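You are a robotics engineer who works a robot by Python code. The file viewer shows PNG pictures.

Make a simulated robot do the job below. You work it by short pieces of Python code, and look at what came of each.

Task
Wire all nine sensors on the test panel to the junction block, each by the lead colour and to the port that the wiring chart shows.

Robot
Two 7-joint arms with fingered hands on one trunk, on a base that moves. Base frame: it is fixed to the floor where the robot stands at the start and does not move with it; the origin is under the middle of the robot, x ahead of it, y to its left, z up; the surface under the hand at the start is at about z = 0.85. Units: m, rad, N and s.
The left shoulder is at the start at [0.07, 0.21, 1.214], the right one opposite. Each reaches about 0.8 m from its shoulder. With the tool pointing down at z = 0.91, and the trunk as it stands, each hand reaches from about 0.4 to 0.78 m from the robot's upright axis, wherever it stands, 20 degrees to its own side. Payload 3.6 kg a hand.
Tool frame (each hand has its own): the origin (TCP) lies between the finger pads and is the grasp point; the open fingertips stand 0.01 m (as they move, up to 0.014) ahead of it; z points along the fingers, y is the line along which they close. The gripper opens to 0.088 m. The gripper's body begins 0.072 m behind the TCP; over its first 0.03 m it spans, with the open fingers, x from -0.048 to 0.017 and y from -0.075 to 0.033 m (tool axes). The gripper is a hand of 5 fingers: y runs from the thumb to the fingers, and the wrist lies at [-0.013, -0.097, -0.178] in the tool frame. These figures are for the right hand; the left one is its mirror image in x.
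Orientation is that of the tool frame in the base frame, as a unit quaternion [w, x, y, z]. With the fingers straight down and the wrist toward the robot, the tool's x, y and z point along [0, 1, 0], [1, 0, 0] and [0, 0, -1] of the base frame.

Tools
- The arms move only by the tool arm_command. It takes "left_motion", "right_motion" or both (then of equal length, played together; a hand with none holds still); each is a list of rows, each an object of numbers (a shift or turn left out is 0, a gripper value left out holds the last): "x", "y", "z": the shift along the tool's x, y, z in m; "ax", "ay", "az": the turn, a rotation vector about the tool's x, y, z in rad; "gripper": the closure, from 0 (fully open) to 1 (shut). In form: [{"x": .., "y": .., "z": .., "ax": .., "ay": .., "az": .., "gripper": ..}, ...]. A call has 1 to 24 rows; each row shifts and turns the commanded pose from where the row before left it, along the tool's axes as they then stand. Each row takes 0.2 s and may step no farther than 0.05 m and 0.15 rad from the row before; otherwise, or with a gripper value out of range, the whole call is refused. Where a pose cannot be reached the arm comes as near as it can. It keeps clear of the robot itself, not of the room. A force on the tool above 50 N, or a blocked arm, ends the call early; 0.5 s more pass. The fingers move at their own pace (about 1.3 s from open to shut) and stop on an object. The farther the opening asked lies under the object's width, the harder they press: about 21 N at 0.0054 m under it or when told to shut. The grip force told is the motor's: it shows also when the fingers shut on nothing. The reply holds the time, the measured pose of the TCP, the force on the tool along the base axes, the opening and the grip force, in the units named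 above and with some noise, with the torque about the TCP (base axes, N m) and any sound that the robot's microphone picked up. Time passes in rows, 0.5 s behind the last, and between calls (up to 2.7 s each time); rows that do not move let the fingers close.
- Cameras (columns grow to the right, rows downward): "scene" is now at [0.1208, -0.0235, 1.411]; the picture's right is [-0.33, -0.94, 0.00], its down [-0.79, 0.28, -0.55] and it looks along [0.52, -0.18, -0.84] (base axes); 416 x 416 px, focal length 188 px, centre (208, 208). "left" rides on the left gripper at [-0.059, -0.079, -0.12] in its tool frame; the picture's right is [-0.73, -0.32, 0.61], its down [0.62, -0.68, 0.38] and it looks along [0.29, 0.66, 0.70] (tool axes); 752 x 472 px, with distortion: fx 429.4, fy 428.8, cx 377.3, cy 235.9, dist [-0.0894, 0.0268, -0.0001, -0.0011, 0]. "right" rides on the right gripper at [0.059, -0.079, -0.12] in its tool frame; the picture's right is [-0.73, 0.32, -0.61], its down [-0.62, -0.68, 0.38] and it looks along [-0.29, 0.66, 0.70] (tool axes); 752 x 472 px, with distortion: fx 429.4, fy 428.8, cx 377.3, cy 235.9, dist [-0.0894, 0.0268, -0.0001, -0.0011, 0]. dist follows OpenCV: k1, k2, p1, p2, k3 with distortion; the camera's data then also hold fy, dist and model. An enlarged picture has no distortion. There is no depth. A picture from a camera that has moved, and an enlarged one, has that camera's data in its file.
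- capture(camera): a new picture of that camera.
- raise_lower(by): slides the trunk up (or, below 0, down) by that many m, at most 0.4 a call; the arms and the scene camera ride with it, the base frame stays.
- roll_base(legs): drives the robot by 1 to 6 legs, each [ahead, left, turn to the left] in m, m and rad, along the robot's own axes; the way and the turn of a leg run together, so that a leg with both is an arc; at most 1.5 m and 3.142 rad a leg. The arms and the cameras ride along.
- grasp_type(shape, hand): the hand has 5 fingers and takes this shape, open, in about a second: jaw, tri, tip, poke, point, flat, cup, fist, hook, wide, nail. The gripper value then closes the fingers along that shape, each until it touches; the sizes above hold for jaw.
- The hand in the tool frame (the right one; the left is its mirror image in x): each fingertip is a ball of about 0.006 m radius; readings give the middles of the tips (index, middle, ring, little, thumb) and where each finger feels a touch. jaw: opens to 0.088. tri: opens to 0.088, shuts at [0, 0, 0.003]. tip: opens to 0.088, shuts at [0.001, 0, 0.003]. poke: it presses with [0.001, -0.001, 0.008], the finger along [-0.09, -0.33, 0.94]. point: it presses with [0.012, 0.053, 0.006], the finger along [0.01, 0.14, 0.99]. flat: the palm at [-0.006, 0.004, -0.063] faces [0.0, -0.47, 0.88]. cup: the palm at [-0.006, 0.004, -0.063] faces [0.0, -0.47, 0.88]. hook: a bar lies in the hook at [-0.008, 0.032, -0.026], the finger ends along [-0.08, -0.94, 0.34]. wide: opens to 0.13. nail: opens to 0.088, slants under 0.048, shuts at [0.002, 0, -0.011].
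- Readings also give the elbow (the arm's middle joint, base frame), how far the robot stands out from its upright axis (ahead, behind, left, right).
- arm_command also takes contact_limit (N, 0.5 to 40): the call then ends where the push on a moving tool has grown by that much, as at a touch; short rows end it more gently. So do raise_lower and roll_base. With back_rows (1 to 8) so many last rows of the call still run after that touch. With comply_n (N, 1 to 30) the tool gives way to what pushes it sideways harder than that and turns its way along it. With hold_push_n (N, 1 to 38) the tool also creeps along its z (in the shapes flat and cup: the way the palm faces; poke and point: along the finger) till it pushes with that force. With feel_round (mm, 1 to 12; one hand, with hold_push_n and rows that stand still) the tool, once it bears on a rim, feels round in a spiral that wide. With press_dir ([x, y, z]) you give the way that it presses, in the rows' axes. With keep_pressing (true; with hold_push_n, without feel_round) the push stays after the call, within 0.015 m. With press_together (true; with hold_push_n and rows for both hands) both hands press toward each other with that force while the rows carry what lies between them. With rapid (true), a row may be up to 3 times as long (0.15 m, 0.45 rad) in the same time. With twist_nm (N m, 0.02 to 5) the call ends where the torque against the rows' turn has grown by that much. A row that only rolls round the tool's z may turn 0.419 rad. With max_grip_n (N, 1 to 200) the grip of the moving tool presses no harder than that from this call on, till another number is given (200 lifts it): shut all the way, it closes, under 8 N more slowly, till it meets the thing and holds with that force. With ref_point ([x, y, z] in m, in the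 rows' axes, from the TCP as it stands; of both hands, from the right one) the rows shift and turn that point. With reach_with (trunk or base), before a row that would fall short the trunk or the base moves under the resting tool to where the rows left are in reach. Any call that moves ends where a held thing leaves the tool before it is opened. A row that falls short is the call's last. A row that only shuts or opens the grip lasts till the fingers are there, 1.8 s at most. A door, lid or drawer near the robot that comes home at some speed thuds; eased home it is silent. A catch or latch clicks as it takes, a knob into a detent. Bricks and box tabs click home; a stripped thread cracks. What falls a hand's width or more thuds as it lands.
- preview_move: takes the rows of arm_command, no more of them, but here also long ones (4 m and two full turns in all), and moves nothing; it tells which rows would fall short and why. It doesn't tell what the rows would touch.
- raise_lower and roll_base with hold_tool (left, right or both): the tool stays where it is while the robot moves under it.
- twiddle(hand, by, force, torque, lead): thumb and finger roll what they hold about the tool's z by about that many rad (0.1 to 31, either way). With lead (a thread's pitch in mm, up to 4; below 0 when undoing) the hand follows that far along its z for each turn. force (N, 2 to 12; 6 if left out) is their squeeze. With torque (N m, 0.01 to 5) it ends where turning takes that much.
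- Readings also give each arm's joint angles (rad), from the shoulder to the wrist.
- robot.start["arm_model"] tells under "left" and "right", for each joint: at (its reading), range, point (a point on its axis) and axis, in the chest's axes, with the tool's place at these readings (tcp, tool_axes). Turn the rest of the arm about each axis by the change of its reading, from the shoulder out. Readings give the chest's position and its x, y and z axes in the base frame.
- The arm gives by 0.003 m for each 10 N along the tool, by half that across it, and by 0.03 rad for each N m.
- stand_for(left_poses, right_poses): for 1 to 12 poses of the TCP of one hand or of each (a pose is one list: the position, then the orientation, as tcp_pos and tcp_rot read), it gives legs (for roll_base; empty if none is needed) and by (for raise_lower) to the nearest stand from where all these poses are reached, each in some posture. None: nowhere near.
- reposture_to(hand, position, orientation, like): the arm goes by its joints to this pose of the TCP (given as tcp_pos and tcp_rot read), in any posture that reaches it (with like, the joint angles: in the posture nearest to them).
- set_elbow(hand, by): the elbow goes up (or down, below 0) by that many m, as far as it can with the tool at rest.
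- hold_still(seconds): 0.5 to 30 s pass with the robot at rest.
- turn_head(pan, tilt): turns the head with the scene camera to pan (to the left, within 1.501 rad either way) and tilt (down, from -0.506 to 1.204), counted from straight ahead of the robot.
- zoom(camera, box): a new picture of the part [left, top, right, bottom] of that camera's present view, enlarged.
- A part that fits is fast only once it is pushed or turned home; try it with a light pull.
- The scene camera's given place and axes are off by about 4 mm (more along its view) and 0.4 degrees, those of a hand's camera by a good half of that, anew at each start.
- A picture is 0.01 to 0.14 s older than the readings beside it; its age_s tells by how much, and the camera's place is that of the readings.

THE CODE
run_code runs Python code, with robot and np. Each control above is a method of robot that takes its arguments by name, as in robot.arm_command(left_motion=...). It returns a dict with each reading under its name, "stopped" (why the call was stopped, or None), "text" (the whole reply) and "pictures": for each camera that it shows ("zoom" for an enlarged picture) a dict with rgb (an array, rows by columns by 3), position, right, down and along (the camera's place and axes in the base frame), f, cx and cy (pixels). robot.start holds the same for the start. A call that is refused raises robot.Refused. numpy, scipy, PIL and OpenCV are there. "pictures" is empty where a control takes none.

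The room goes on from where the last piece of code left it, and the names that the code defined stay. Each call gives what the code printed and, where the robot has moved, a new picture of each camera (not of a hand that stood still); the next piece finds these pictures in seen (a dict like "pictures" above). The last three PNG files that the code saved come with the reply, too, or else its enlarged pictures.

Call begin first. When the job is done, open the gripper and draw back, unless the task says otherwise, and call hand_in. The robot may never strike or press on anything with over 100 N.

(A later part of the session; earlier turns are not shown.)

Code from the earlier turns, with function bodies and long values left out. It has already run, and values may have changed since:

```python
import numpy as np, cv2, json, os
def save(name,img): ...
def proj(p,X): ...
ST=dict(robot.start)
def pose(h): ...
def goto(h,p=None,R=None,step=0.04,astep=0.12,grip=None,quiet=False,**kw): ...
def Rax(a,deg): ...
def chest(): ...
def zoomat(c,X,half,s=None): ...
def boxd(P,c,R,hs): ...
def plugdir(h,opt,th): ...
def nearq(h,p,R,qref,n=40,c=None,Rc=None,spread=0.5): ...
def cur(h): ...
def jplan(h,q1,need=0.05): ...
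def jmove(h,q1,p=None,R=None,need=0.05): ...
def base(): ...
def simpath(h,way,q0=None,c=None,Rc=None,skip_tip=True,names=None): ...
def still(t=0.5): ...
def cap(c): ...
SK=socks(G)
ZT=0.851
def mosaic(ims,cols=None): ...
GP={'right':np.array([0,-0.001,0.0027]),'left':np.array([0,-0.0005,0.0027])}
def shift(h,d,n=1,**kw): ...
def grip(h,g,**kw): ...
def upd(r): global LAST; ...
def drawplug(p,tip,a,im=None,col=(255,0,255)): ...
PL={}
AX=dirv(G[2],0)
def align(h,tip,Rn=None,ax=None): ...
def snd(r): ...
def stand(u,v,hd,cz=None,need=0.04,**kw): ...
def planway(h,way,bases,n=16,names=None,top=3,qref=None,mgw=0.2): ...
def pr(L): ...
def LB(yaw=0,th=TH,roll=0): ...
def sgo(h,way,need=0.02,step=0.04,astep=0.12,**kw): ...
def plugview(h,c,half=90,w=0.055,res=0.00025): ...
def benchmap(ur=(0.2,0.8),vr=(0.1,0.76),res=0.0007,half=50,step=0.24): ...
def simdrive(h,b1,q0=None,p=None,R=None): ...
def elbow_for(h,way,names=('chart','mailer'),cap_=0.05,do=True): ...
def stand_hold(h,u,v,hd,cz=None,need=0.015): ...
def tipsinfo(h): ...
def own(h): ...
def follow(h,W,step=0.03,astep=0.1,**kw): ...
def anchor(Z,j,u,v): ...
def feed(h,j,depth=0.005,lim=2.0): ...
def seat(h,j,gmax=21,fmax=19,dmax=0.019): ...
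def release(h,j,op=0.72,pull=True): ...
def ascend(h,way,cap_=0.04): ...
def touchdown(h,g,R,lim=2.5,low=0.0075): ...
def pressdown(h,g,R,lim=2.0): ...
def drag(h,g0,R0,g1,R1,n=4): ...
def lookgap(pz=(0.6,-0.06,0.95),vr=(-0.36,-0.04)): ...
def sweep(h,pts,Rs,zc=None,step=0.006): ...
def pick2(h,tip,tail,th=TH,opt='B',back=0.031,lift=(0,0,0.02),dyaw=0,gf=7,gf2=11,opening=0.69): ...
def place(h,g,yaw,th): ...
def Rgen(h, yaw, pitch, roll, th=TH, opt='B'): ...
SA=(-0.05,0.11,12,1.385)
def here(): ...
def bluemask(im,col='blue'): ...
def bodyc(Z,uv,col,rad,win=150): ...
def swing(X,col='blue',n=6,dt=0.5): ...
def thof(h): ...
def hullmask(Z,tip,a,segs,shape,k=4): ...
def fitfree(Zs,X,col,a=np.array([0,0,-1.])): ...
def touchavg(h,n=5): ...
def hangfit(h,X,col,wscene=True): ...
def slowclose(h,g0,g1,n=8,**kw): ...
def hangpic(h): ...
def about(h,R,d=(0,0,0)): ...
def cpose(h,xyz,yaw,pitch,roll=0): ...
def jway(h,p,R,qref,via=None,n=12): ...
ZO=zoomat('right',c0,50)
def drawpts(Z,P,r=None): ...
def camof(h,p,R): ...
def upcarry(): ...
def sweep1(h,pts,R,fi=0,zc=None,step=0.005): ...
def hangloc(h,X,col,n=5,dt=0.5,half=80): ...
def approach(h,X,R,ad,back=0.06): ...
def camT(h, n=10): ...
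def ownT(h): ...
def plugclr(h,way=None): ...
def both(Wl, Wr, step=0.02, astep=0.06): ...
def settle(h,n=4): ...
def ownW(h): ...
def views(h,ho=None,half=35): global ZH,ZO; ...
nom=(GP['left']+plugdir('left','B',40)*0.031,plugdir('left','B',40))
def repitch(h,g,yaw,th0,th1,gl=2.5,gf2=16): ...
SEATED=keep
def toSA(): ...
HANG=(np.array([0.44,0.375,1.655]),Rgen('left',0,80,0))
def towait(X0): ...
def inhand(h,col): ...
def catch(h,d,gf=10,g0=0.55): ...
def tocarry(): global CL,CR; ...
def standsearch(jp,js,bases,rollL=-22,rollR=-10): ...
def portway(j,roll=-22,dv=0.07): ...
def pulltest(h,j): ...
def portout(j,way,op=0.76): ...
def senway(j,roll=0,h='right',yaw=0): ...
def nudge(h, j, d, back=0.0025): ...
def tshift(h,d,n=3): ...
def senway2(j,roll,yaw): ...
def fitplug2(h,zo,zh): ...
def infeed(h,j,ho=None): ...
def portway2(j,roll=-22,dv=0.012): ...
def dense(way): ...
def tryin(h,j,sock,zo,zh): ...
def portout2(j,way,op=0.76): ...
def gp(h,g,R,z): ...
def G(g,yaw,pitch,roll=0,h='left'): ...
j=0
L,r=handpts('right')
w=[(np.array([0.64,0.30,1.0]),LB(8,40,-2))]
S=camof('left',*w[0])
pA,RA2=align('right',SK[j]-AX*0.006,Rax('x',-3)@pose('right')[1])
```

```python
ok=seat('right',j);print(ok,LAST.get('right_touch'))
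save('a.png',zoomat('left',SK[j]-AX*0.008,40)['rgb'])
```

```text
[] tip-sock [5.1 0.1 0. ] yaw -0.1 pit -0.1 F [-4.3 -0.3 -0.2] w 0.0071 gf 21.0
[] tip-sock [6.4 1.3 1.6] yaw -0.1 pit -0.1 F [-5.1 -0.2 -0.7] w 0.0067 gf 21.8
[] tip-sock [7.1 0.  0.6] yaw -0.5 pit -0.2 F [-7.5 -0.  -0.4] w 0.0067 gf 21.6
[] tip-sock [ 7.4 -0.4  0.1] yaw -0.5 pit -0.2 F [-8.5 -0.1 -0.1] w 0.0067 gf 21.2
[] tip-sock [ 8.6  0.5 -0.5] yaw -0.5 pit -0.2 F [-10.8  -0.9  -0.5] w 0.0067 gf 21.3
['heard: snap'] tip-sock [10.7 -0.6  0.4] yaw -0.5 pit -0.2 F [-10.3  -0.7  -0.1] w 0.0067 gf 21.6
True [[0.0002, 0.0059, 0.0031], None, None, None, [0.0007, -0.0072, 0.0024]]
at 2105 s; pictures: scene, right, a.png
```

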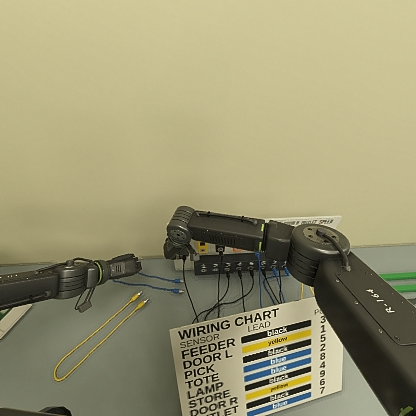

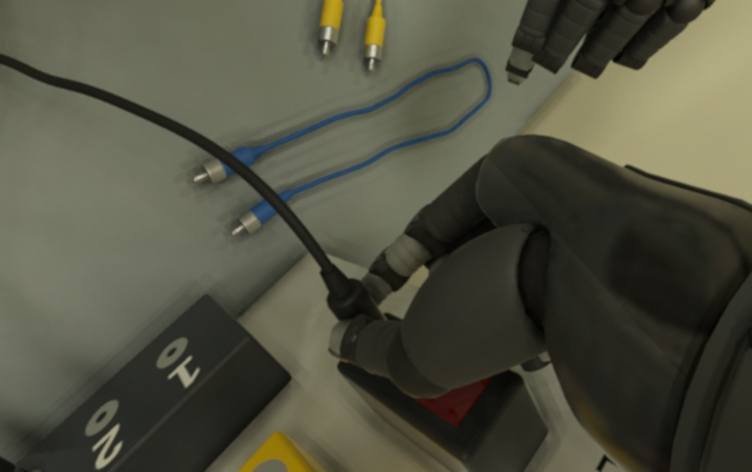

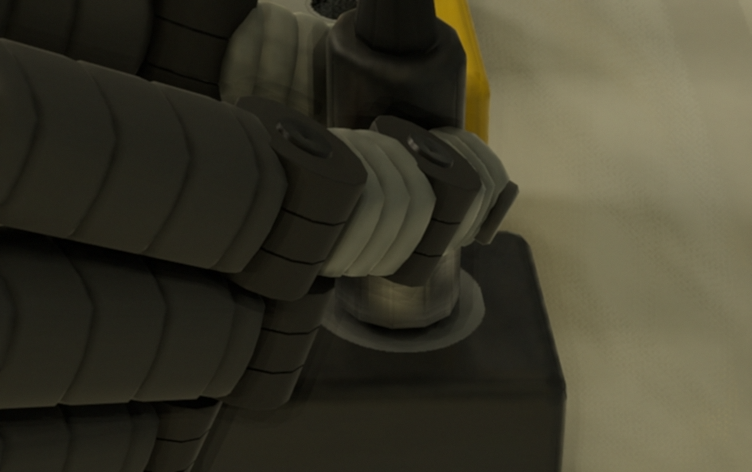

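```python
pulltest('right',j);SEATED[j]='black'
print(snd(grip('right',0.74)));shift('right',[-0.008,0.009,0.022],n=4);shift('right',[-0.015,0.005,0.03],n=3);still();tipsinfo('right')
save('a.png',zoomat('left',SK[j]-AX*0.015,50)['rgb'])
w=[G((0.615,0.12,1.18),0,5,-12,h='right'),G((0.60,0.0,1.24),0,10,-5,h='right'),G((0.60,-0.12,1.26),5,10,0,h='right')];print(simpath('right',w));sgo('right',w,step=0.03)
S=cap('scene');save('b.png',zoomat('scene',[0.6,0.08,0.95],70,S)['rgb'])
```

```text
pull tip-sock [ 9.  -2.8 -1.7] yaw -0.7 pit 0.1 F [ 3.1 -2.5  1. ] w 0.0068 gf 21.3
HOLDS
[]
w 0.0209 gf 0.1 idx [0.6325 0.1571 1.0688] th [0.6332 0.1254 1.083 ] touch [None, None] F [-0.1 -0.1  0.2]
{'err': np.float64(0.0001), 'mg': 0.22, 'cl': {}, 'q': array([ 1.5976,  1.1838, -1.3925,  2.1835,  1.7235, -0.6977, -1.1325]), 'mincl': 0.062}
right at [0.6117 0.1206 1.182 ] err 0.0016 0.005 F [ 0.3693 -0.2522  0.1   ] elbow [ 0.4595 -0.2369  1.3281]
right at [ 0.5992 -0.0008  1.2409] err 0.0024 0.006 F [-0.2333  0.2135  0.3   ] elbow [ 0.3764 -0.3653  1.343 ]
right at [ 0.5962 -0.1178  1.2623] err 0.0022 0.007 F [0.563  0.4278 0.2   ] elbow [ 0.2651 -0.4225  1.3369]
   q [ 1.573  1.189 -1.375  2.199  1.71  -0.696 -1.121] clr {}
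at 2118 s; pictures: scene, right, a.png, b.png
```

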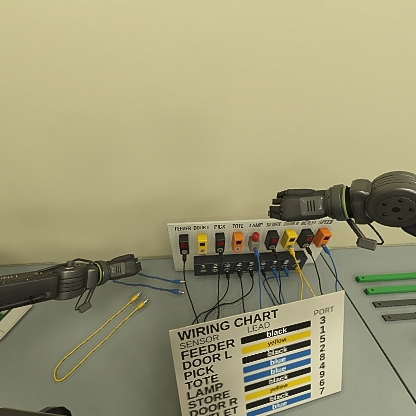

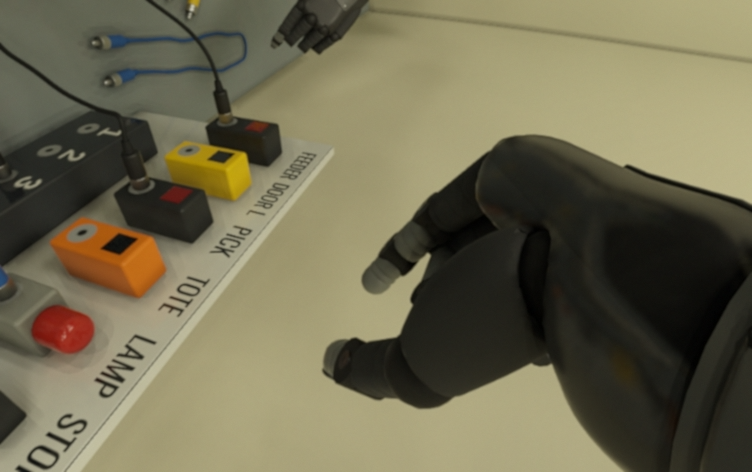

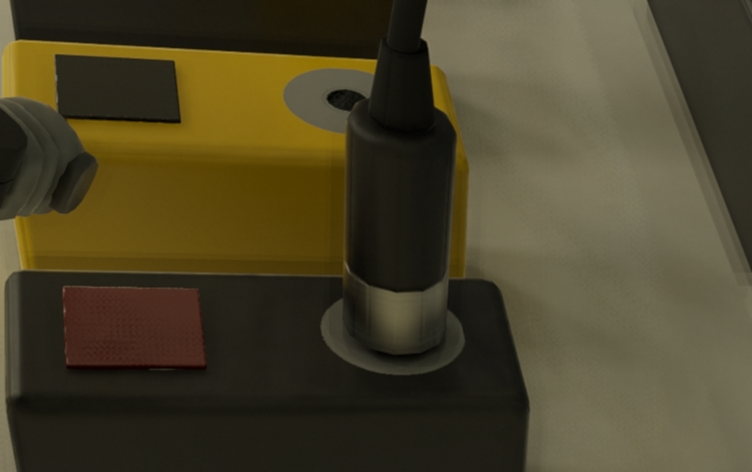

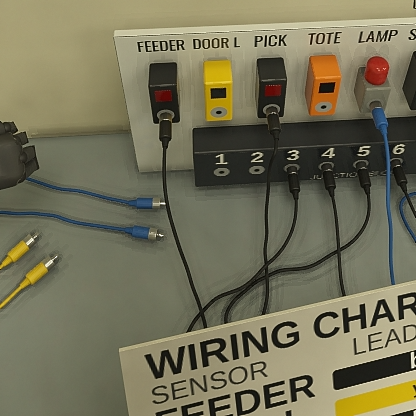

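```python
bases=[(u,v,hd,cz) for u in(0.0,0.06,0.12) for v in(-0.08,0.03,0.13) for hd in(-35,-20,0,20) for cz in(1.15,1.25,1.35)]
gB=np.array([0.615,0.18])
for yaw in(-100,-85,-70,-60):
  for th in(47,30):
    way=[(gp('left',gB,LB(yaw,th),ZT+0.007),LB(yaw,th)),(gp('left',gB,LB(yaw,th),ZT+0.05),LB(yaw,th))]
    L=planway('left',way,bases,n=8,top=3,qref=np.array([1.25,0.74,-1.8,1.4,-0.65,0.88,0.5]),mgw=0.1)
    print(yaw,th);pr(L)
```

```text
-100 47
-100 30
-85 47
(0.12, 0.13, -35, 1.35) [ 0.78  1.04 -1.7   1.07 -0.39  1.16 -0.33] -> [ 0.86  1.17 -1.71  1.27 -0.44  1.13 -0.23] d 0.025 mg 0.26 jump 0.1
(0.12, 0.13, -35, 1.25) [ 0.75  1.3  -1.42  1.47 -0.59  1.16 -0.03] -> [ 0.8   1.39 -1.4   1.58 -0.6   1.18  0.06] d 0.025 mg 0.24 jump 0.06
(0.06, 0.13, -35, 1.25) [ 1.42  1.07 -2.38  1.14 -0.1   1.26 -0.33] -> [ 1.59  1.16 -2.41  1.27 -0.19  1.26 -0.22] d 0.025 mg 0.15 jump 0.08
-85 30
(0.12, 0.13, -20, 1.25) [ 1.24  0.87 -1.83  1.33 -0.8   1.23  0.38] -> [ 1.33  0.93 -1.82  1.44 -0.8   1.26  0.46] d 0.021 mg 0.15 jump 0.06
(0.12, 0.03, -20, 1.35) [ 1.15  0.78 -2.18  0.93 -0.46  1.23 -0.13] -> [ 1.3   0.88 -2.22  1.13 -0.51  1.22 -0.04] d 0.021 mg 0.18 jump 0.11
(0.06, 0.13, -35, 1.25) [ 1.2   1.14 -1.83  1.23 -0.68  1.28  0.23] -> [ 1.29  1.21 -1.82  1.34 -0.72  1.32  0.33] d 0.021 mg 0.09 jump 0.06
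-70 47
(0.12, 0.13, -20, 1.25) [ 1.18  1.03 -1.89  1.46 -0.44  0.93  0.06] -> [ 1.29  1.1  -1.91  1.57 -0.48  0.93  0.17] d 0.062 mg 0.48 jump 0.06
(0.12, 0.13, -20, 1.15) [ 1.09  1.2  -1.47  1.7  -0.71  1.05  0.45] -> [ 1.16  1.24 -1.44  1.76 -0.71  1.09  0.55] d 0.062 mg 0.32 jump 0.05
(0.12, 0.13, 0, 1.25) [ 1.34  0.44 -2.12  1.08 -0.25  1.07 -0.  ] -> [ 1.44  0.49 -2.13  1.22 -0.25  1.05  0.07] d 0.062 mg 0.34 jump 0.07
-70 30
(0.12, 0.13, -20, 1.35) [ 1.07  0.77 -1.92  1.12 -0.59  0.96  0.26] -> [ 1.18  0.86 -1.95  1.3  -0.63  0.95  0.37] d 0.047 mg 0.45 jump 0.09
(0.06, 0.13, -35, 1.35) [ 0.91  1.   -1.76  1.   -0.49  1.06  0.14] -> [ 1.02  1.11 -1.78  1.19 -0.55  1.04  0.25] d 0.047 mg 0.35 jump 0.1
(0.12, 0.03, -20, 1.35) [ 1.14  0.89 -2.13  1.08 -0.39  1.05  0.  ] -> [ 1.28  0.99 -2.17  1.26 -0.46  1.04  0.1 ] d 0.047 mg 0.36 jump 0.09
-60 47
(0.12, 0.13, 0, 1.15) [ 1.38  0.7  -1.8   1.5  -0.59  0.92  0.48] -> [ 1.47  0.74 -1.79  1.57 -0.59  0.94  0.57] d 0.086 mg 0.48 jump 0.04
(0.06, 0.13, -20, 1.25) [ 1.13  0.97 -1.78  1.29 -0.4   0.92  0.13] -> [ 1.23  1.05 -1.8   1.41 -0.44  0.91  0.24] d 0.086 mg 0.5 jump 0.07
(0.12, 0.03, 0, 1.25) [ 1.31  0.71 -2.06  1.19 -0.29  1.05 -0.01] -> [ 1.42  0.77 -2.08  1.32 -0.32  1.04  0.08] d 0.086 mg 0.36 jump 0.07
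-60 30
(0.06, 0.13, -20, 1.25) [ 1.23  0.9  -1.81  1.26 -0.67  1.    0.56] -> [ 1.33  0.96 -1.82  1.37 -0.7   1.03  0.66] d 0.063 mg 0.39 jump 0.06
(0.12, 0.13, -20, 1.25) [ 1.31  1.02 -1.97  1.57 -0.68  0.81  0.62] -> [ 1.42  1.08 -1.98  1.67 -0.72  0.84  0.72] d 0.063 mg 0.57 jump 0.06
(0.12, 0.03, -20, 1.25) [ 1.21  1.22 -1.87  1.52 -0.69  0.99  0.45] -> [ 1.3   1.29 -1.85  1.62 -0.74  1.04  0.55] d 0.063 mg 0.37 jump 0.05
at 2118 s; pictures: none, as the robot has not moved
```

```python
pr_,Rr_=cpose('right',(0.50,-0.24,0.0),15,12);W2,s,dist=jway('right',pr_,Rr_,cur('right'));assert s['mincl']>0.04
follow('right',W2,step=0.04,astep=0.12)
sgo('left',[(np.array([0.60,0.33,1.12]),LB(0,40,0))],step=0.04)
stand(0.115,0.13,-22,1.26);upd(robot.turn_head(pan=0.55,tilt=0.75))
gB=np.array([0.622,0.17]);R=LB(-72,47)
way=[(gp('left',gB,R,ZT+0.007),R),(gp('left',gB,R,0.93),R),(gp('left',(0.60,0.22),R,1.02),R)]
L=planway('left',way,[(*chest()[0][:2],base()[2],chest()[0][2])]*5,n=16,top=5,qref=np.array([1.18,1.03,-1.89,1.46,-0.44,0.93,0.06]),mgw=0.1);pr(L);print(cur('left'))
save('a.png',benchmap((0.3,0.78),(0.05,0.6),res=0.0006))
```

```text
right q1 [ 1.5865  1.3486 -1.1989  1.9466  2.151  -0.954  -1.5923] sim {'err': np.float64(0.0), 'mg': 0.34, 'cl': {}, 'q': array([ 1.6142,  1.3509, -1.2307,  1.9466,  2.158 , -0.9483, -1.5969]), 'mincl': 0.164} score 0.160 hands 0.51..0.63 zmin 1.27
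right at [ 0.594  -0.2308  1.3316] err 0.0005
   q [ 1.583  1.356 -1.187  1.963  2.14  -0.955 -1.573] clr {}
left at [0.6004 0.3323 1.1202] err 0.0024 0.005 F [-0.2531  0.6603 -0.4   ] elbow [0.2511 0.5892 1.3078]
   q [ 1.836  1.801 -2.056  2.293  1.653 -0.548 -1.302] clr {}
base [  0.1148   0.1308 -21.8359] chest [0.1143 0.131  1.3322]
stand [  0.1147   0.1309 -21.8359] 1.2632 clear (0.121, 'sens')
(np.float64(0.11439135900396209), np.float64(0.1310782857121143), np.float64(-21.835947987130183), np.float64(1.2631)) [ 1.29  0.96 -2.11  1.36 -0.25  0.94 -0.08] -> [ 1.79  1.36 -2.19  1.79 -0.51  1.09  0.32] d 0.049 mg 0.32 jump 0.07
(np.float64(0.11439135900396209), np.float64(0.1310782857121143), np.float64(-21.835947987130183), np.float64(1.2631)) [ 0.65  0.97 -1.1   1.36 -0.9   1.15  0.28] -> [ 0.75  1.36 -0.99  1.79 -0.75  1.22  0.52] d 0.049 mg 0.19 jump 0.07
(np.float64(0.11439135900396209), np.float64(0.1310782857121143), np.float64(-21.835947987130183), np.float64(1.2631)) [ 1.39  0.91 -2.27  1.36 -0.11  0.93 -0.18] -> [ 2.01  1.31 -2.46  1.79 -0.41  1.06  0.25] d 0.049 mg 0.11 jump 0.1
(np.float64(0.11439135900396209), np.float64(0.1310782857121143), np.float64(-21.835947987130183), np.float64(1.2631)) [ 0.59  0.95 -0.99  1.36 -0.96  1.19  0.31] -> [ 0.65  1.34 -0.87  1.79 -0.78  1.24  0.54] d 0.049 mg 0.17 jump 0.07
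(np.float64(0.11439135900396209), np.float64(0.1310782857121143), np.float64(-21.835947987130183), np.float64(1.2631)) [ 0.5   0.91 -0.84  1.36 -1.05  1.24  0.35] -> [ 0.51  1.31 -0.69  1.79 -0.83  1.28  0.58] d 0.049 mg 0.13 jump 0.07
[ 1.868  1.806 -2.093  2.292  1.646 -0.552 -1.302]
at 2128 s; pictures: scene, right, left, a.png
```

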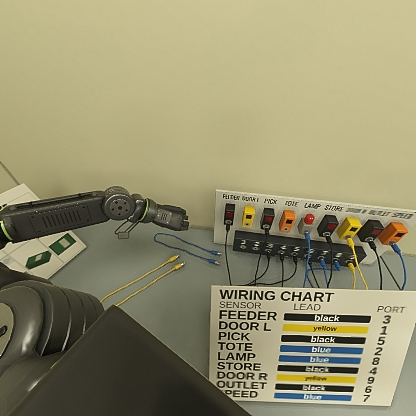

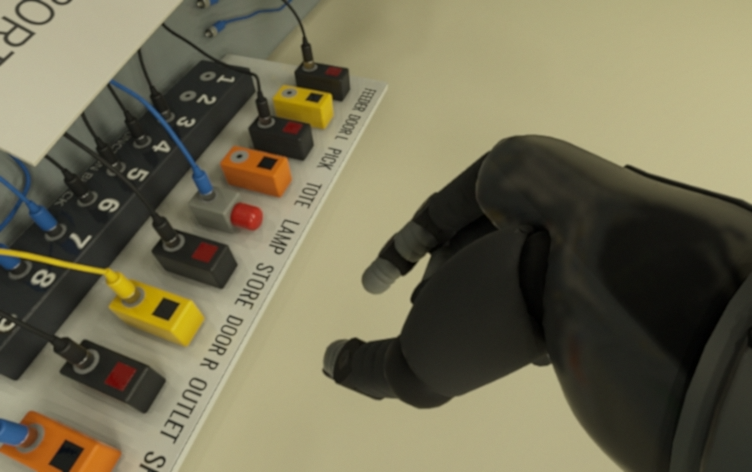

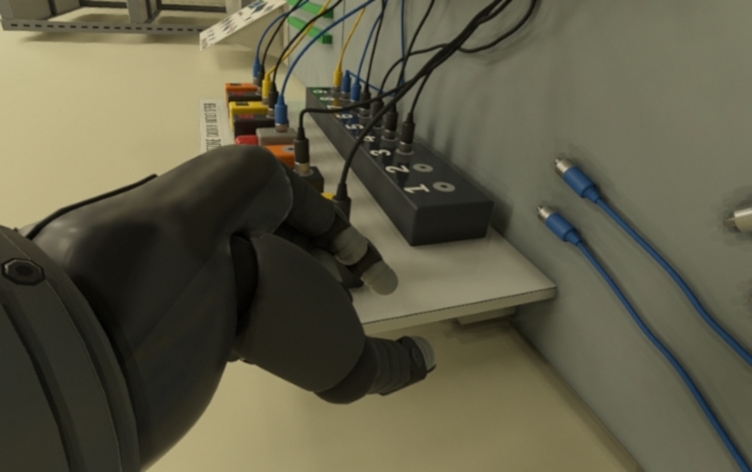

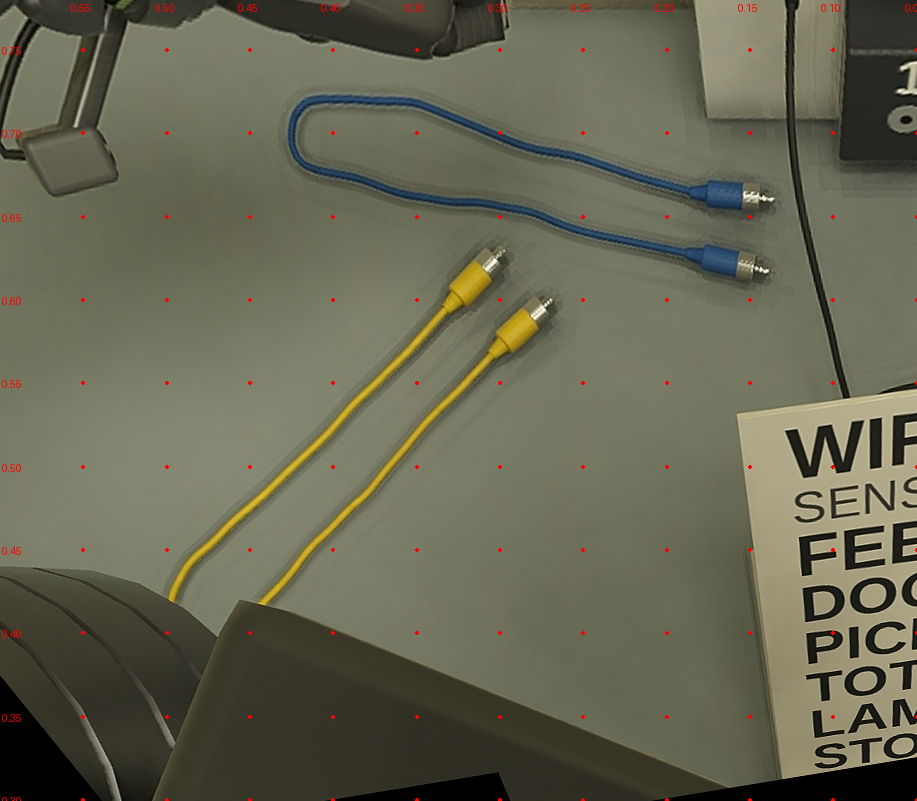

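```python
R=LB(-72,47);p=gp('left',(0.60,0.23),R,1.02)
q,d=nearq('left',p,R,np.array([1.35,1.36,-1.7,1.79,-0.6,1.1,0.4]));print(q,d)
W,s=jplan('left',q,0.06);print(W,s)
jmove('left',q,p,R,need=0.06);grip('left',0.66)
w=[(gp('left',(0.6237,0.168),R,0.915),R)];elbow_for('left',w+[(gp('left',gB,R,ZT+0.007),R)],names=('chart','wall','sens','panel'),cap_=0.045);sgo('left',w,step=0.02)
still();tipsinfo('left');save('a.png',plugview('left',[0.63,0.168,ZT+0.007],half=110,w=0.06))
```

```text
[ 1.3669  1.4075 -1.6952  1.7838 -0.6114  1.1659  0.3942] 0.08429459083374778
[array([ 1.4687,  1.7651, -2.0562,  2.0368,  0.6499,  0.0674, -0.6824]), array([ 1.3669,  1.4075, -1.6952,  1.7838, -0.6114,  1.1659,  0.3942])] 0.071435375516316
left at [0.679  0.2984 1.0812] q [1.396, 1.789, -1.833, 2.035, 0.379, 0.463, -0.147]
left at [0.599  0.2311 1.0226] q [1.325, 1.433, -1.634, 1.81, -0.62, 1.176, 0.407]
elbow: now d 0.048 mg 0.28 ok True; best dz 0.009 d 0.048 mg 0.31 ok True
left at [0.621  0.1706 0.9147] err 0.0028 0.007 F [-0.3693  0.2522 -0.6   ] elbow [0.489  0.4903 1.1879]
   q [ 1.138  1.126 -1.667  1.55  -0.606  1.019  0.258] clr {'bench': (0.058, 17), 'wall': (0.049, 15), 'panel': (0.062, 19)}
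w 0.0278 gf 0.0 idx [0.6013 0.1613 0.9117] th [0.6422 0.1762 0.9129] touch [None, None] F [-0.   0.3  0.2]
at 2135 s; pictures: scene, left, a.png
```

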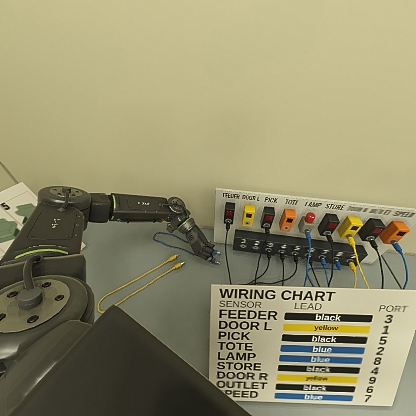

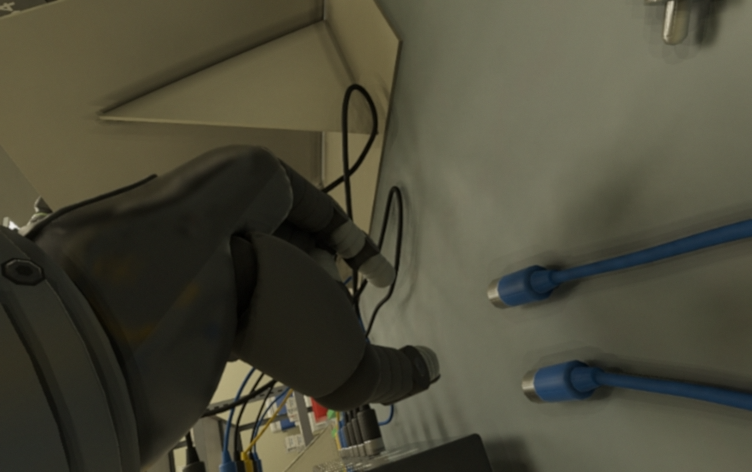

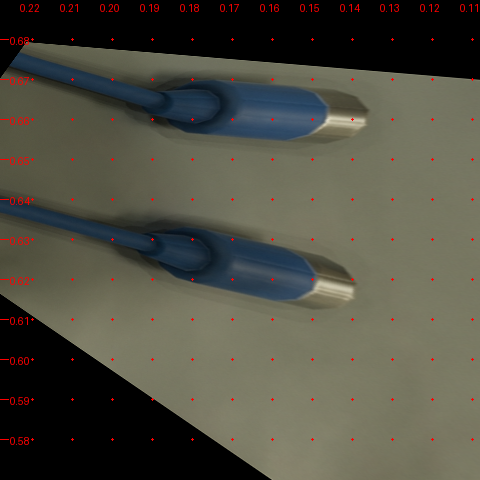

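```python
h='left';grip(h,0.70);R=LB(-77,47);g=np.array([0.623,0.170])
print(simpath(h,[(gp(h,g,R,ZT+0.007),R)]))
goto(h,gp(h,g,R,ZT+0.032),R,step=0.02,quiet=True);low=touchdown(h,g,R,lim=2.0);assert low<0.0085
shift(h,[0,0,0.0008]);Z0=ownT(h)
upd(robot.arm_command(left_motion=[{'gripper':1.0},{},{},{}],max_grip_n=5));tipsinfo(h)
a=plugdir(h,'B',47);PL[h]=(GP[h]+a*0.031,a)
save('a.png',mosaic([drawplug(Z0,*PL[h]),drawplug(ownT(h),*PL[h])]))
```

```text
{'err': np.float64(0.0), 'mg': 0.31, 'cl': {'bench': 0.027, 'wall': 0.036, 'panel': 0.057}, 'q': array([ 1.0416,  0.986 , -1.6749,  1.3225, -0.5811,  1.1005,  0.0774]), 'mincl': 0.027}
STOPPED: stopped in row 11 (left hand): the force on the tool changed by as much as was asked; the commanded pose now lies on the row's line, as far along as the tool got
w 0.0277 gf 0.1 idx [0.6053 0.1651 0.8563] th [0.6438 0.1743 0.8574] touch [None, None] F [ 0.2 -0.3  0. ]
w 0.0116 gf 4.9 idx [0.6124 0.1671 0.8562] th [0.634  0.1723 0.857 ] touch [array([0.6149, 0.1677, 0.8565]), array([0.6284, 0.1715, 0.8569])] F [-0.3 -0.   0.1]
at 2145 s; pictures: scene, left, a.png
```

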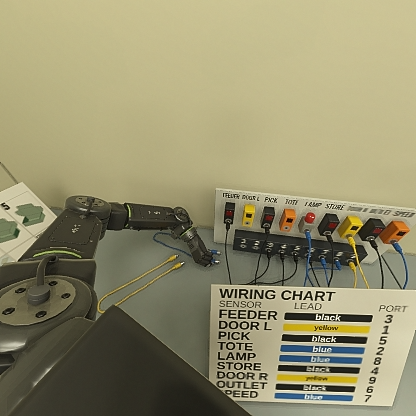

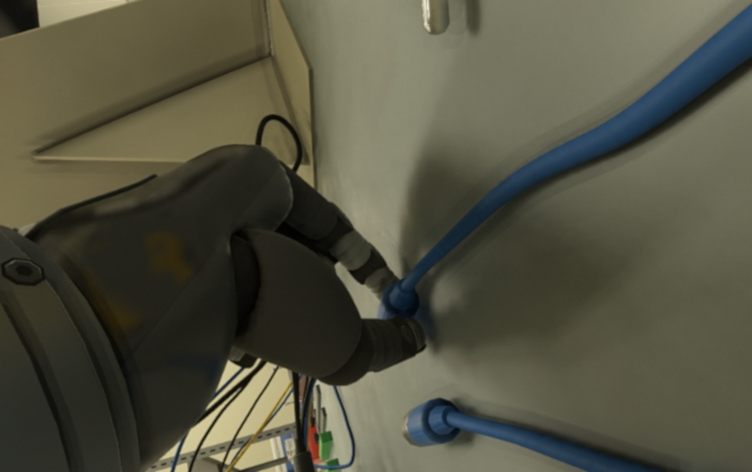

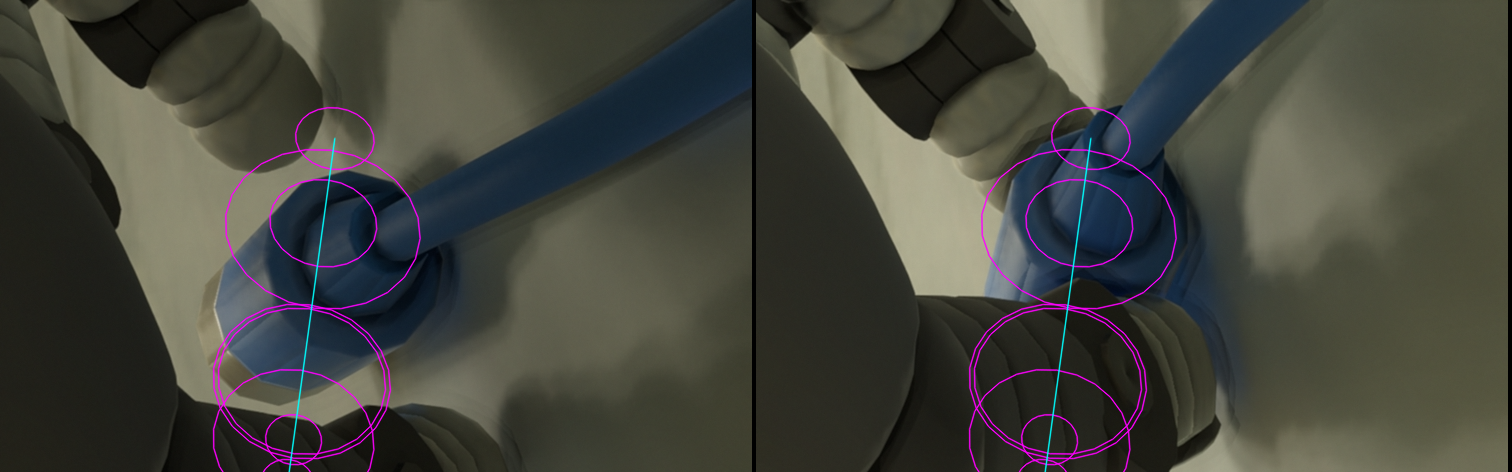

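```python
upd(robot.arm_command(left_motion=[{'gripper':1.0},{},{}],max_grip_n=9));tipsinfo(h)
shift(h,[0,0,0.006],n=4);still();tipsinfo(h);Z0=ownT(h)
upd(robot.arm_command(left_motion=[{'gripper':1.0},{},{}],max_grip_n=16));tipsinfo(h)
shift(h,[0,0,0.018],n=3);still();tipsinfo(h);print(LAST.get('left_touch'),ST['left_fingertips'])
save('a.png',mosaic([drawplug(Z0,*PL[h]),drawplug(ownT(h),*PL[h])]))
```

```text
w 0.0115 gf 8.9 idx [0.6121 0.1669 0.8564] th [0.6321 0.1719 0.8571] touch [array([0.6156, 0.1666, 0.8563]), array([0.6285, 0.1718, 0.8571])] F [0.2 0.4 0.1]
w 0.0115 gf 9.2 idx [0.6112 0.1663 0.862 ] th [0.6312 0.1713 0.8627] touch [array([0.6138, 0.1677, 0.8618]), array([0.6274, 0.1713, 0.8617])] F [-0.   0.5 -0.2]
w 0.0110 gf 16.1 idx [0.6114 0.168  0.8601] th [0.6303 0.1711 0.8633] touch [array([0.6143, 0.167 , 0.8611]), array([0.6283, 0.1703, 0.8625])] F [ 0.3  0.  -0. ]
w 0.0103 gf 15.3 idx [0.6116 0.1688 0.8806] th [0.6305 0.1719 0.8838] touch [array([0.6141, 0.1691, 0.8814]), array([0.6282, 0.1708, 0.8826])] F [ 0.3 -0.2 -0.1]
[[-0.002, 0.0089, 0.0025], None, None, None, [-0.0002, -0.0052, 0.0027]] [[-0.0028, 0.0114, 0.0028], [0.0088, -0.002, -0.0489], [0.0213, -0.0033, -0.0551], [0.0307, -0.0048, -0.0592], [0.0003, -0.0077, 0.0015]]
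at 2149 s; pictures: scene, left, a.png
```

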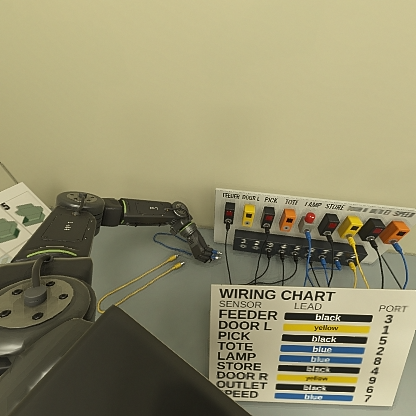

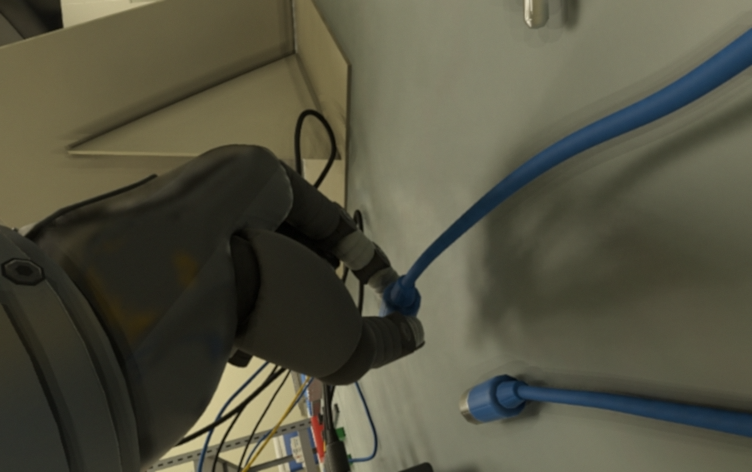

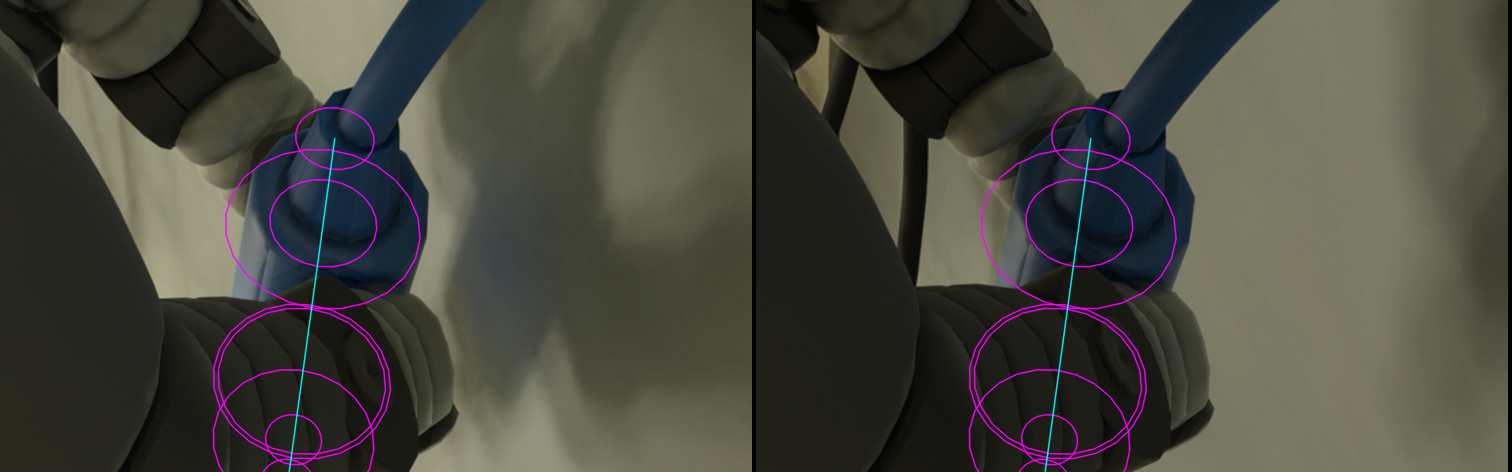

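```python
way=[G((0.615,0.19,0.93),-70,12),G((0.605,0.22,1.0),-60,18)]
print(simpath('left',way));follow('left',way,step=0.008,astep=0.05)
upd(robot.raise_lower(by=float(1.385-chest()[0][2])));tipsinfo('left')
pT,RT=G((0.60,0.25,1.30),-15,55)
W,s,dist=jway('left',pT,RT,[1.3,1.2,-1.4,2.1,0.0,-0.4,0.1])
for p,R in W[1::2]:
    a=R@plugdir('left','B',42);print(np.round(p,3),'yaw %.0f pitch %.0f'%(np.degrees(np.arctan2(a[1],a[0])),np.degrees(np.arcsin(a[2]))),'y',np.round(R[:,1],2))
```

```text
{'err': np.float64(0.0), 'mg': 0.34, 'cl': {'wall': 0.045}, 'q': array([ 1.077 ,  1.4963, -1.55  ,  1.88  , -0.4108,  0.8701,  0.1429]), 'mincl': 0.045}
left at [0.6046 0.2229 1.001 ] err 0.0017
   q [ 1.049  1.501 -1.522  1.883 -0.407  0.869  0.141] clr {}
w 0.0111 gf 16.4 idx [0.5953 0.2183 1.1261] th [0.6121 0.2272 1.1265] touch [array([0.5977, 0.2192, 1.1264]), array([0.6091, 0.2266, 1.1265])] F [ 0.3 -0.2 -0.1]
left q1 [ 1.2174  1.9267 -1.7354  2.4633 -1.848  -0.4903  1.4706] sim {'err': np.float64(0.0002), 'mg': 0.05, 'cl': {}, 'q': array([ 2.3861,  2.3446, -2.4662,  2.4635, -1.0877,  0.3227,  0.5561]), 'mincl': 0.108} score 0.108 hands 0.56..0.63 zmin 1.11
[0.619 0.25  1.112] yaw -51 pitch 11 y [-0.75 -0.64 -0.15]
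[0.637 0.271 1.116] yaw -42 pitch 12 y [-0.6  -0.75 -0.28]
[0.652 0.283 1.141] yaw -34 pitch 19 y [-0.43 -0.84 -0.33]
[0.656 0.283 1.183] yaw -28 pitch 30 y [-0.29 -0.91 -0.29]
[0.643 0.273 1.236] yaw -23 pitch 43 y [-0.24 -0.96 -0.16]
[0.609 0.256 1.294] yaw -17 pitch 54 y [-0.3  -0.95  0.01]
at 2155 s; pictures: scene, right, left
```

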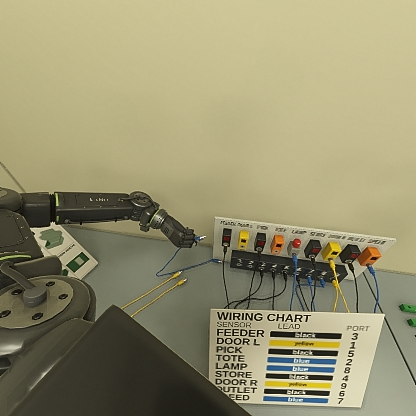

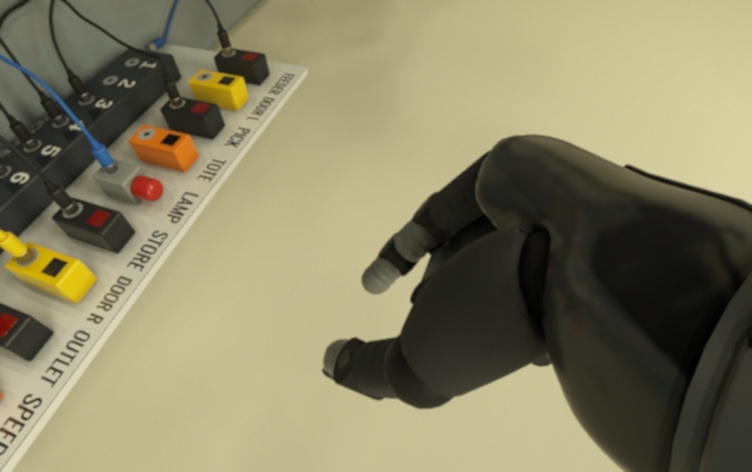

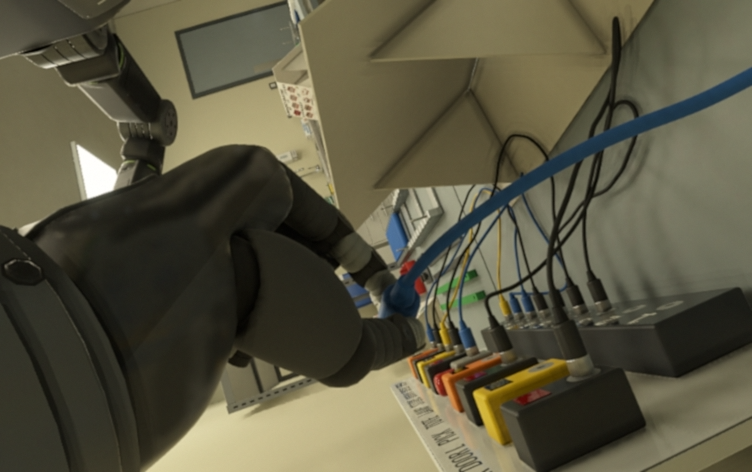

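```python
way=[G((0.62,0.25,1.16),-35,30)]
print(simpath('left',way));follow('left',way,step=0.008,astep=0.05)
print(simdrive('left',np.array([0.115,0.131,12,1.385]))[:3],simdrive('left',np.array(SA))[:3],simdrive('left',np.array([0.0,0.11,0,1.385]))[:3])
save('a.png',mosaic([zoomat('scene',[0.62,0.25,0.95],70)['rgb'],drawplug(ownT('left'),*nom)]))
```

```text
{'err': np.float64(0.0002), 'mg': 0.4, 'cl': {}, 'q': array([ 1.0916,  1.7129, -1.6936,  2.1167,  0.2138,  0.4713, -0.4508]), 'mincl': 0.124}
left at [0.6195 0.2488 1.1616] err 0.0030
   q [ 1.084  1.714 -1.682  2.121  0.208  0.469 -0.442] clr {}
(array([ 1.3227,  0.7837, -1.7142,  1.7004, -0.2826,  0.5153,  0.1236]), 0.155, np.float64(0.0001)) (array([ 1.3222,  0.1541, -1.6157,  0.4165, -0.2258,  1.1778,  0.0496]), 0.155, np.float64(0.0002)) (array([ 1.2952,  0.8385, -1.626 ,  1.3158, -0.2138,  0.7557,  0.0792]), 0.155, np.float64(0.0001))
at 2158 s; pictures: scene, left, a.png
```

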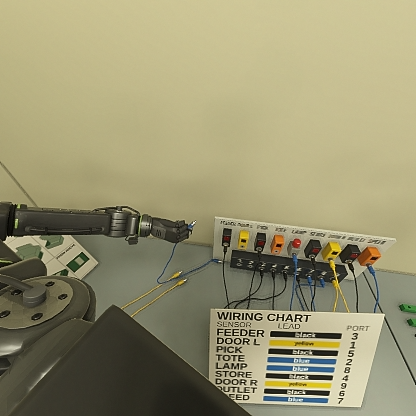

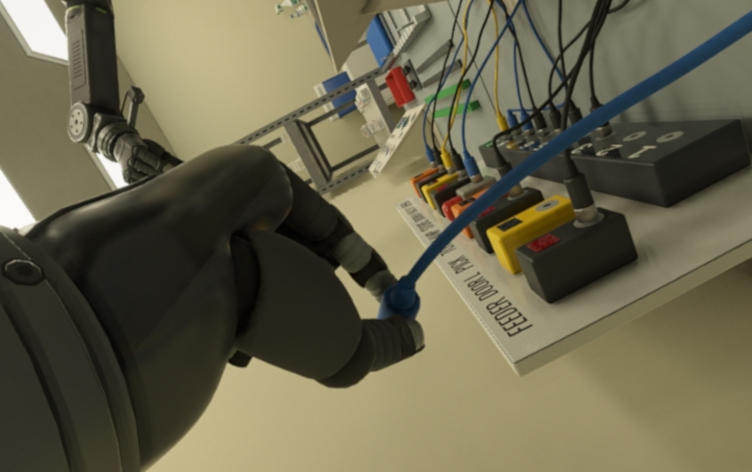

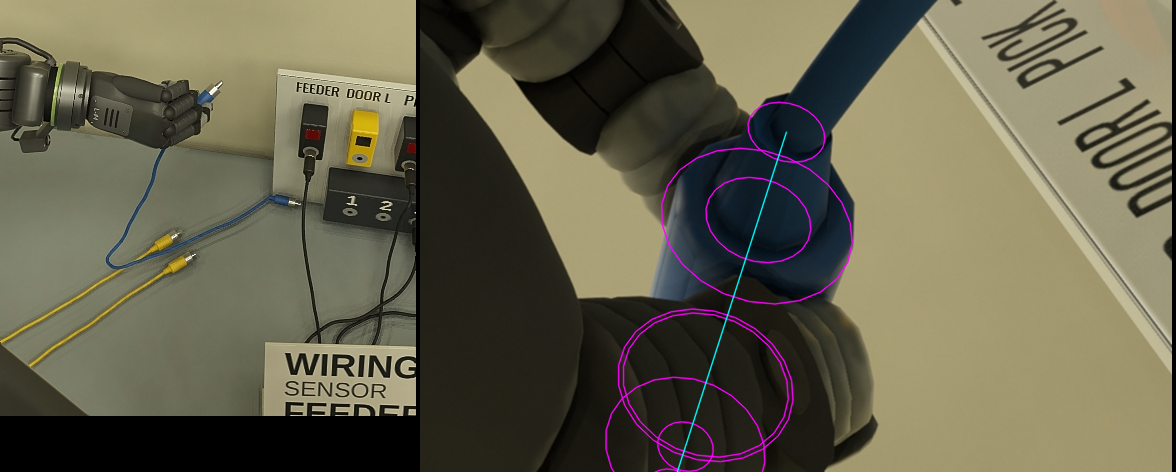

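```python
stand_hold('left',0.02,0.11,0)
pT,RT=G((0.63,0.29,1.33),0,58)
W,s,dist=jway('left',pT,RT,[1.3,0.9,-1.4,1.8,0.2,-0.3,0.0])
for p,R in W[1::2]:
    a=R@plugdir('left','B',42);print(np.round(p,3),'yaw %.0f pitch %.0f'%(np.degrees(np.arctan2(a[1],a[0])),np.degrees(np.arcsin(a[2]))),'y',np.round(R[:,1],2))
print(simpath('left',W+[G((0.63,0.29,1.42),0,70),G((0.62,0.29,1.50),0,75),HANG]))
```

```text
hold sim [ 1.2936  0.8996 -1.6391  1.4274 -0.2112  0.7031  0.0733] cl 0.178 err 0.0001 mg 0.40 arms 0.301
base [ 0.021   0.1089 -0.2354] chest [0.0235 0.1087 1.3838]
   q [ 1.304  0.925 -1.651  1.464 -0.197  0.688  0.065] clr {}
left q1 [ 0.8642  1.0761 -0.9319  2.0063 -0.213  -0.16   -0.1786] sim {'err': np.float64(0.0001), 'mg': 0.51, 'cl': {}, 'q': array([ 0.8312,  1.0636, -0.8888,  2.0061, -0.0928, -0.1567, -0.3128]), 'mincl': 0.122} score 0.122 hands 0.42..0.45 zmin 1.17
[0.625 0.24  1.185] yaw -30 pitch 33 y [-0.5  -0.86 -0.01]
[0.631 0.239 1.212] yaw -25 pitch 39 y [-0.42 -0.91 -0.01]
[0.635 0.245 1.24 ] yaw -20 pitch 44 y [-0.33 -0.95 -0.01]
[0.636 0.255 1.27 ] yaw -14 pitch 48 y [-0.22 -0.97 -0.01]
[0.634 0.271 1.3  ] yaw -7 pitch 52 y [-0.11 -0.99 -0.01]
[0.627 0.29  1.33 ] yaw -0 pitch 56 y [ 0. -1. -0.]
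{'err': np.float64(0.0002), 'mg': 0.25, 'cl': {}, 'q': array([ 1.984 ,  1.6009, -1.1915,  2.2517,  1.6099, -0.2077, -1.4401]), 'mincl': 0.156}
at 2164 s; pictures: scene, right
```

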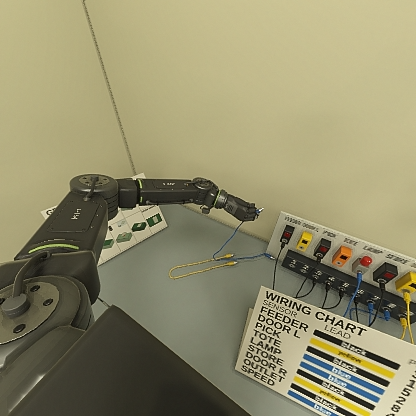

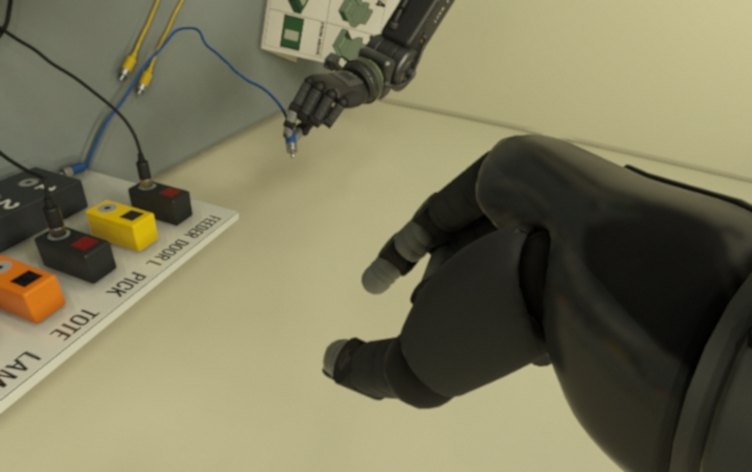

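```python
follow('left',W,step=0.007,astep=0.04)
follow('left',[G((0.635,0.29,1.385),0,66)],step=0.005,astep=0.04);tipsinfo('left')
save('a.png',mosaic([zoomat('scene',[0.66,0.22,0.92],50)['rgb'],drawplug(ownT('left'),*nom)]))
```

```text
left at [0.6265 0.2903 1.3293] err 0.0013
   q [ 0.831  1.077 -0.892  2.021 -0.126 -0.157 -0.278] clr {}
left at [0.6333 0.2896 1.3845] err 0.0009
   q [ 0.885  1.04  -0.84   2.    -0.159 -0.141 -0.302] clr {}
w 0.0103 gf 16.0 idx [0.636  0.2789 1.3848] th [0.6359 0.2989 1.3848] touch [array([0.6373, 0.2823, 1.3845]), array([0.6353, 0.295 , 1.384 ])] F [ 0.3 -0.2 -0.1]
at 2174 s; pictures: scene, left, a.png
```

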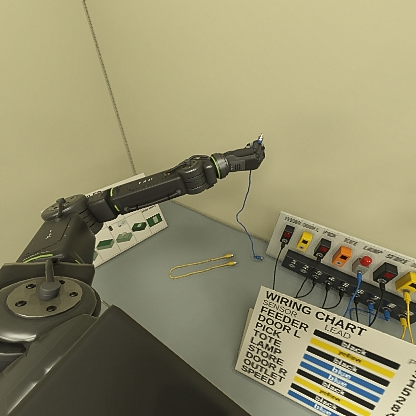

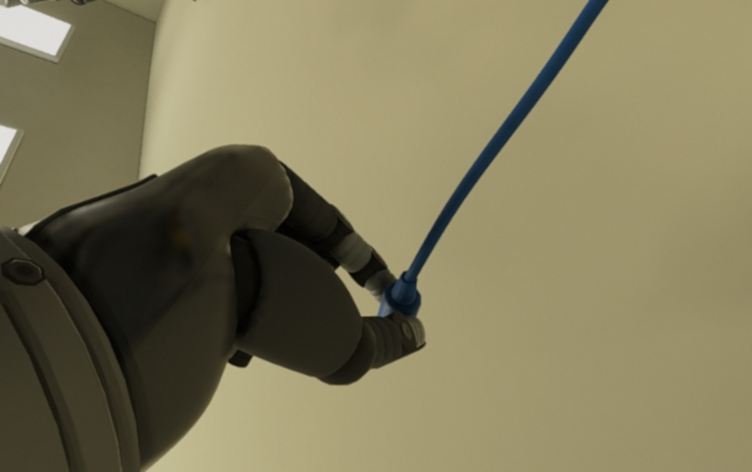

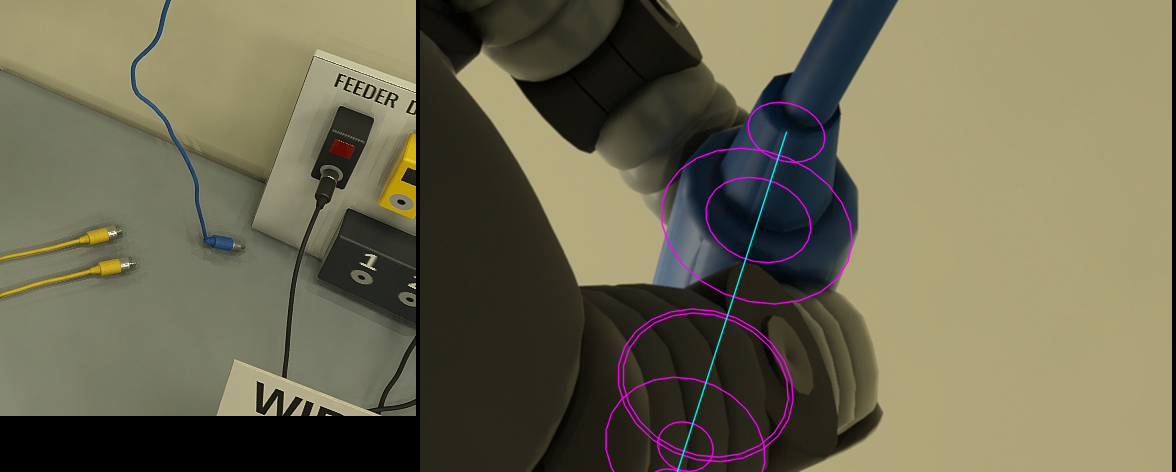

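```python
follow('left',[G((0.645,0.27,1.42),0,70),G((0.645,0.27,1.49),0,74)],step=0.004,astep=0.04);still(2)
w=[G((0.56,0.33,1.58),0,78)];print(simpath('left',w));follow('left',w,step=0.007,astep=0.04)
stand_hold('left',*SA)
print(simpath('left',[HANG]));follow('left',[HANG],step=0.007,astep=0.04);tipsinfo('left')
upd(robot.turn_head(pan=0.35,tilt=0.6));print(cur('right'),pose('right')[0])
```

```text
left at [0.6419 0.2696 1.4888] err 0.0006
   q [ 1.204  0.983 -0.963  1.948 -0.07  -0.197 -0.346] clr {}
{'err': np.float64(0.0002), 'mg': 0.4, 'cl': {}, 'q': array([ 1.5108,  1.3081, -1.0715,  2.1172,  0.1806, -0.1358, -0.3184]), 'mincl': 0.175}
left at [0.5589 0.331  1.5787] err 0.0019
   q [ 1.529  1.316 -1.087  2.117  0.202 -0.127 -0.33 ] clr {}
hold sim [ 1.5846  0.7752 -1.2052  1.6323  0.1555  0.0463 -0.4052] cl 0.362 err 0.0002 mg 0.41 arms 0.301
base [-0.048   0.1101 11.854 ] chest [-0.0475  0.1107  1.3841]
   q [ 1.585  0.785 -1.196  1.667  0.145  0.016 -0.396] clr {}
{'err': np.float64(0.0002), 'mg': 0.58, 'cl': {}, 'q': array([ 1.9713,  1.1265, -1.4111,  1.9342,  0.2916,  0.0206, -0.2457]), 'mincl': 0.261}
left at [0.4391 0.3753 1.6544] err 0.0011
   q [ 1.993  1.134 -1.429  1.943  0.288  0.021 -0.232] clr {}
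w 0.0102 gf 15.7 idx [0.4416 0.3646 1.6554] th [0.4416 0.3844 1.6551] touch [array([0.4426, 0.367 , 1.6551]), array([0.441 , 0.3808, 1.656 ])] F [ 0.2  0.1 -0.4]
[ 1.635  1.354 -1.227  1.96   2.15  -0.958 -1.569] [ 0.4894 -0.02    1.3875]
at 2198 s; pictures: scene, right, left
```

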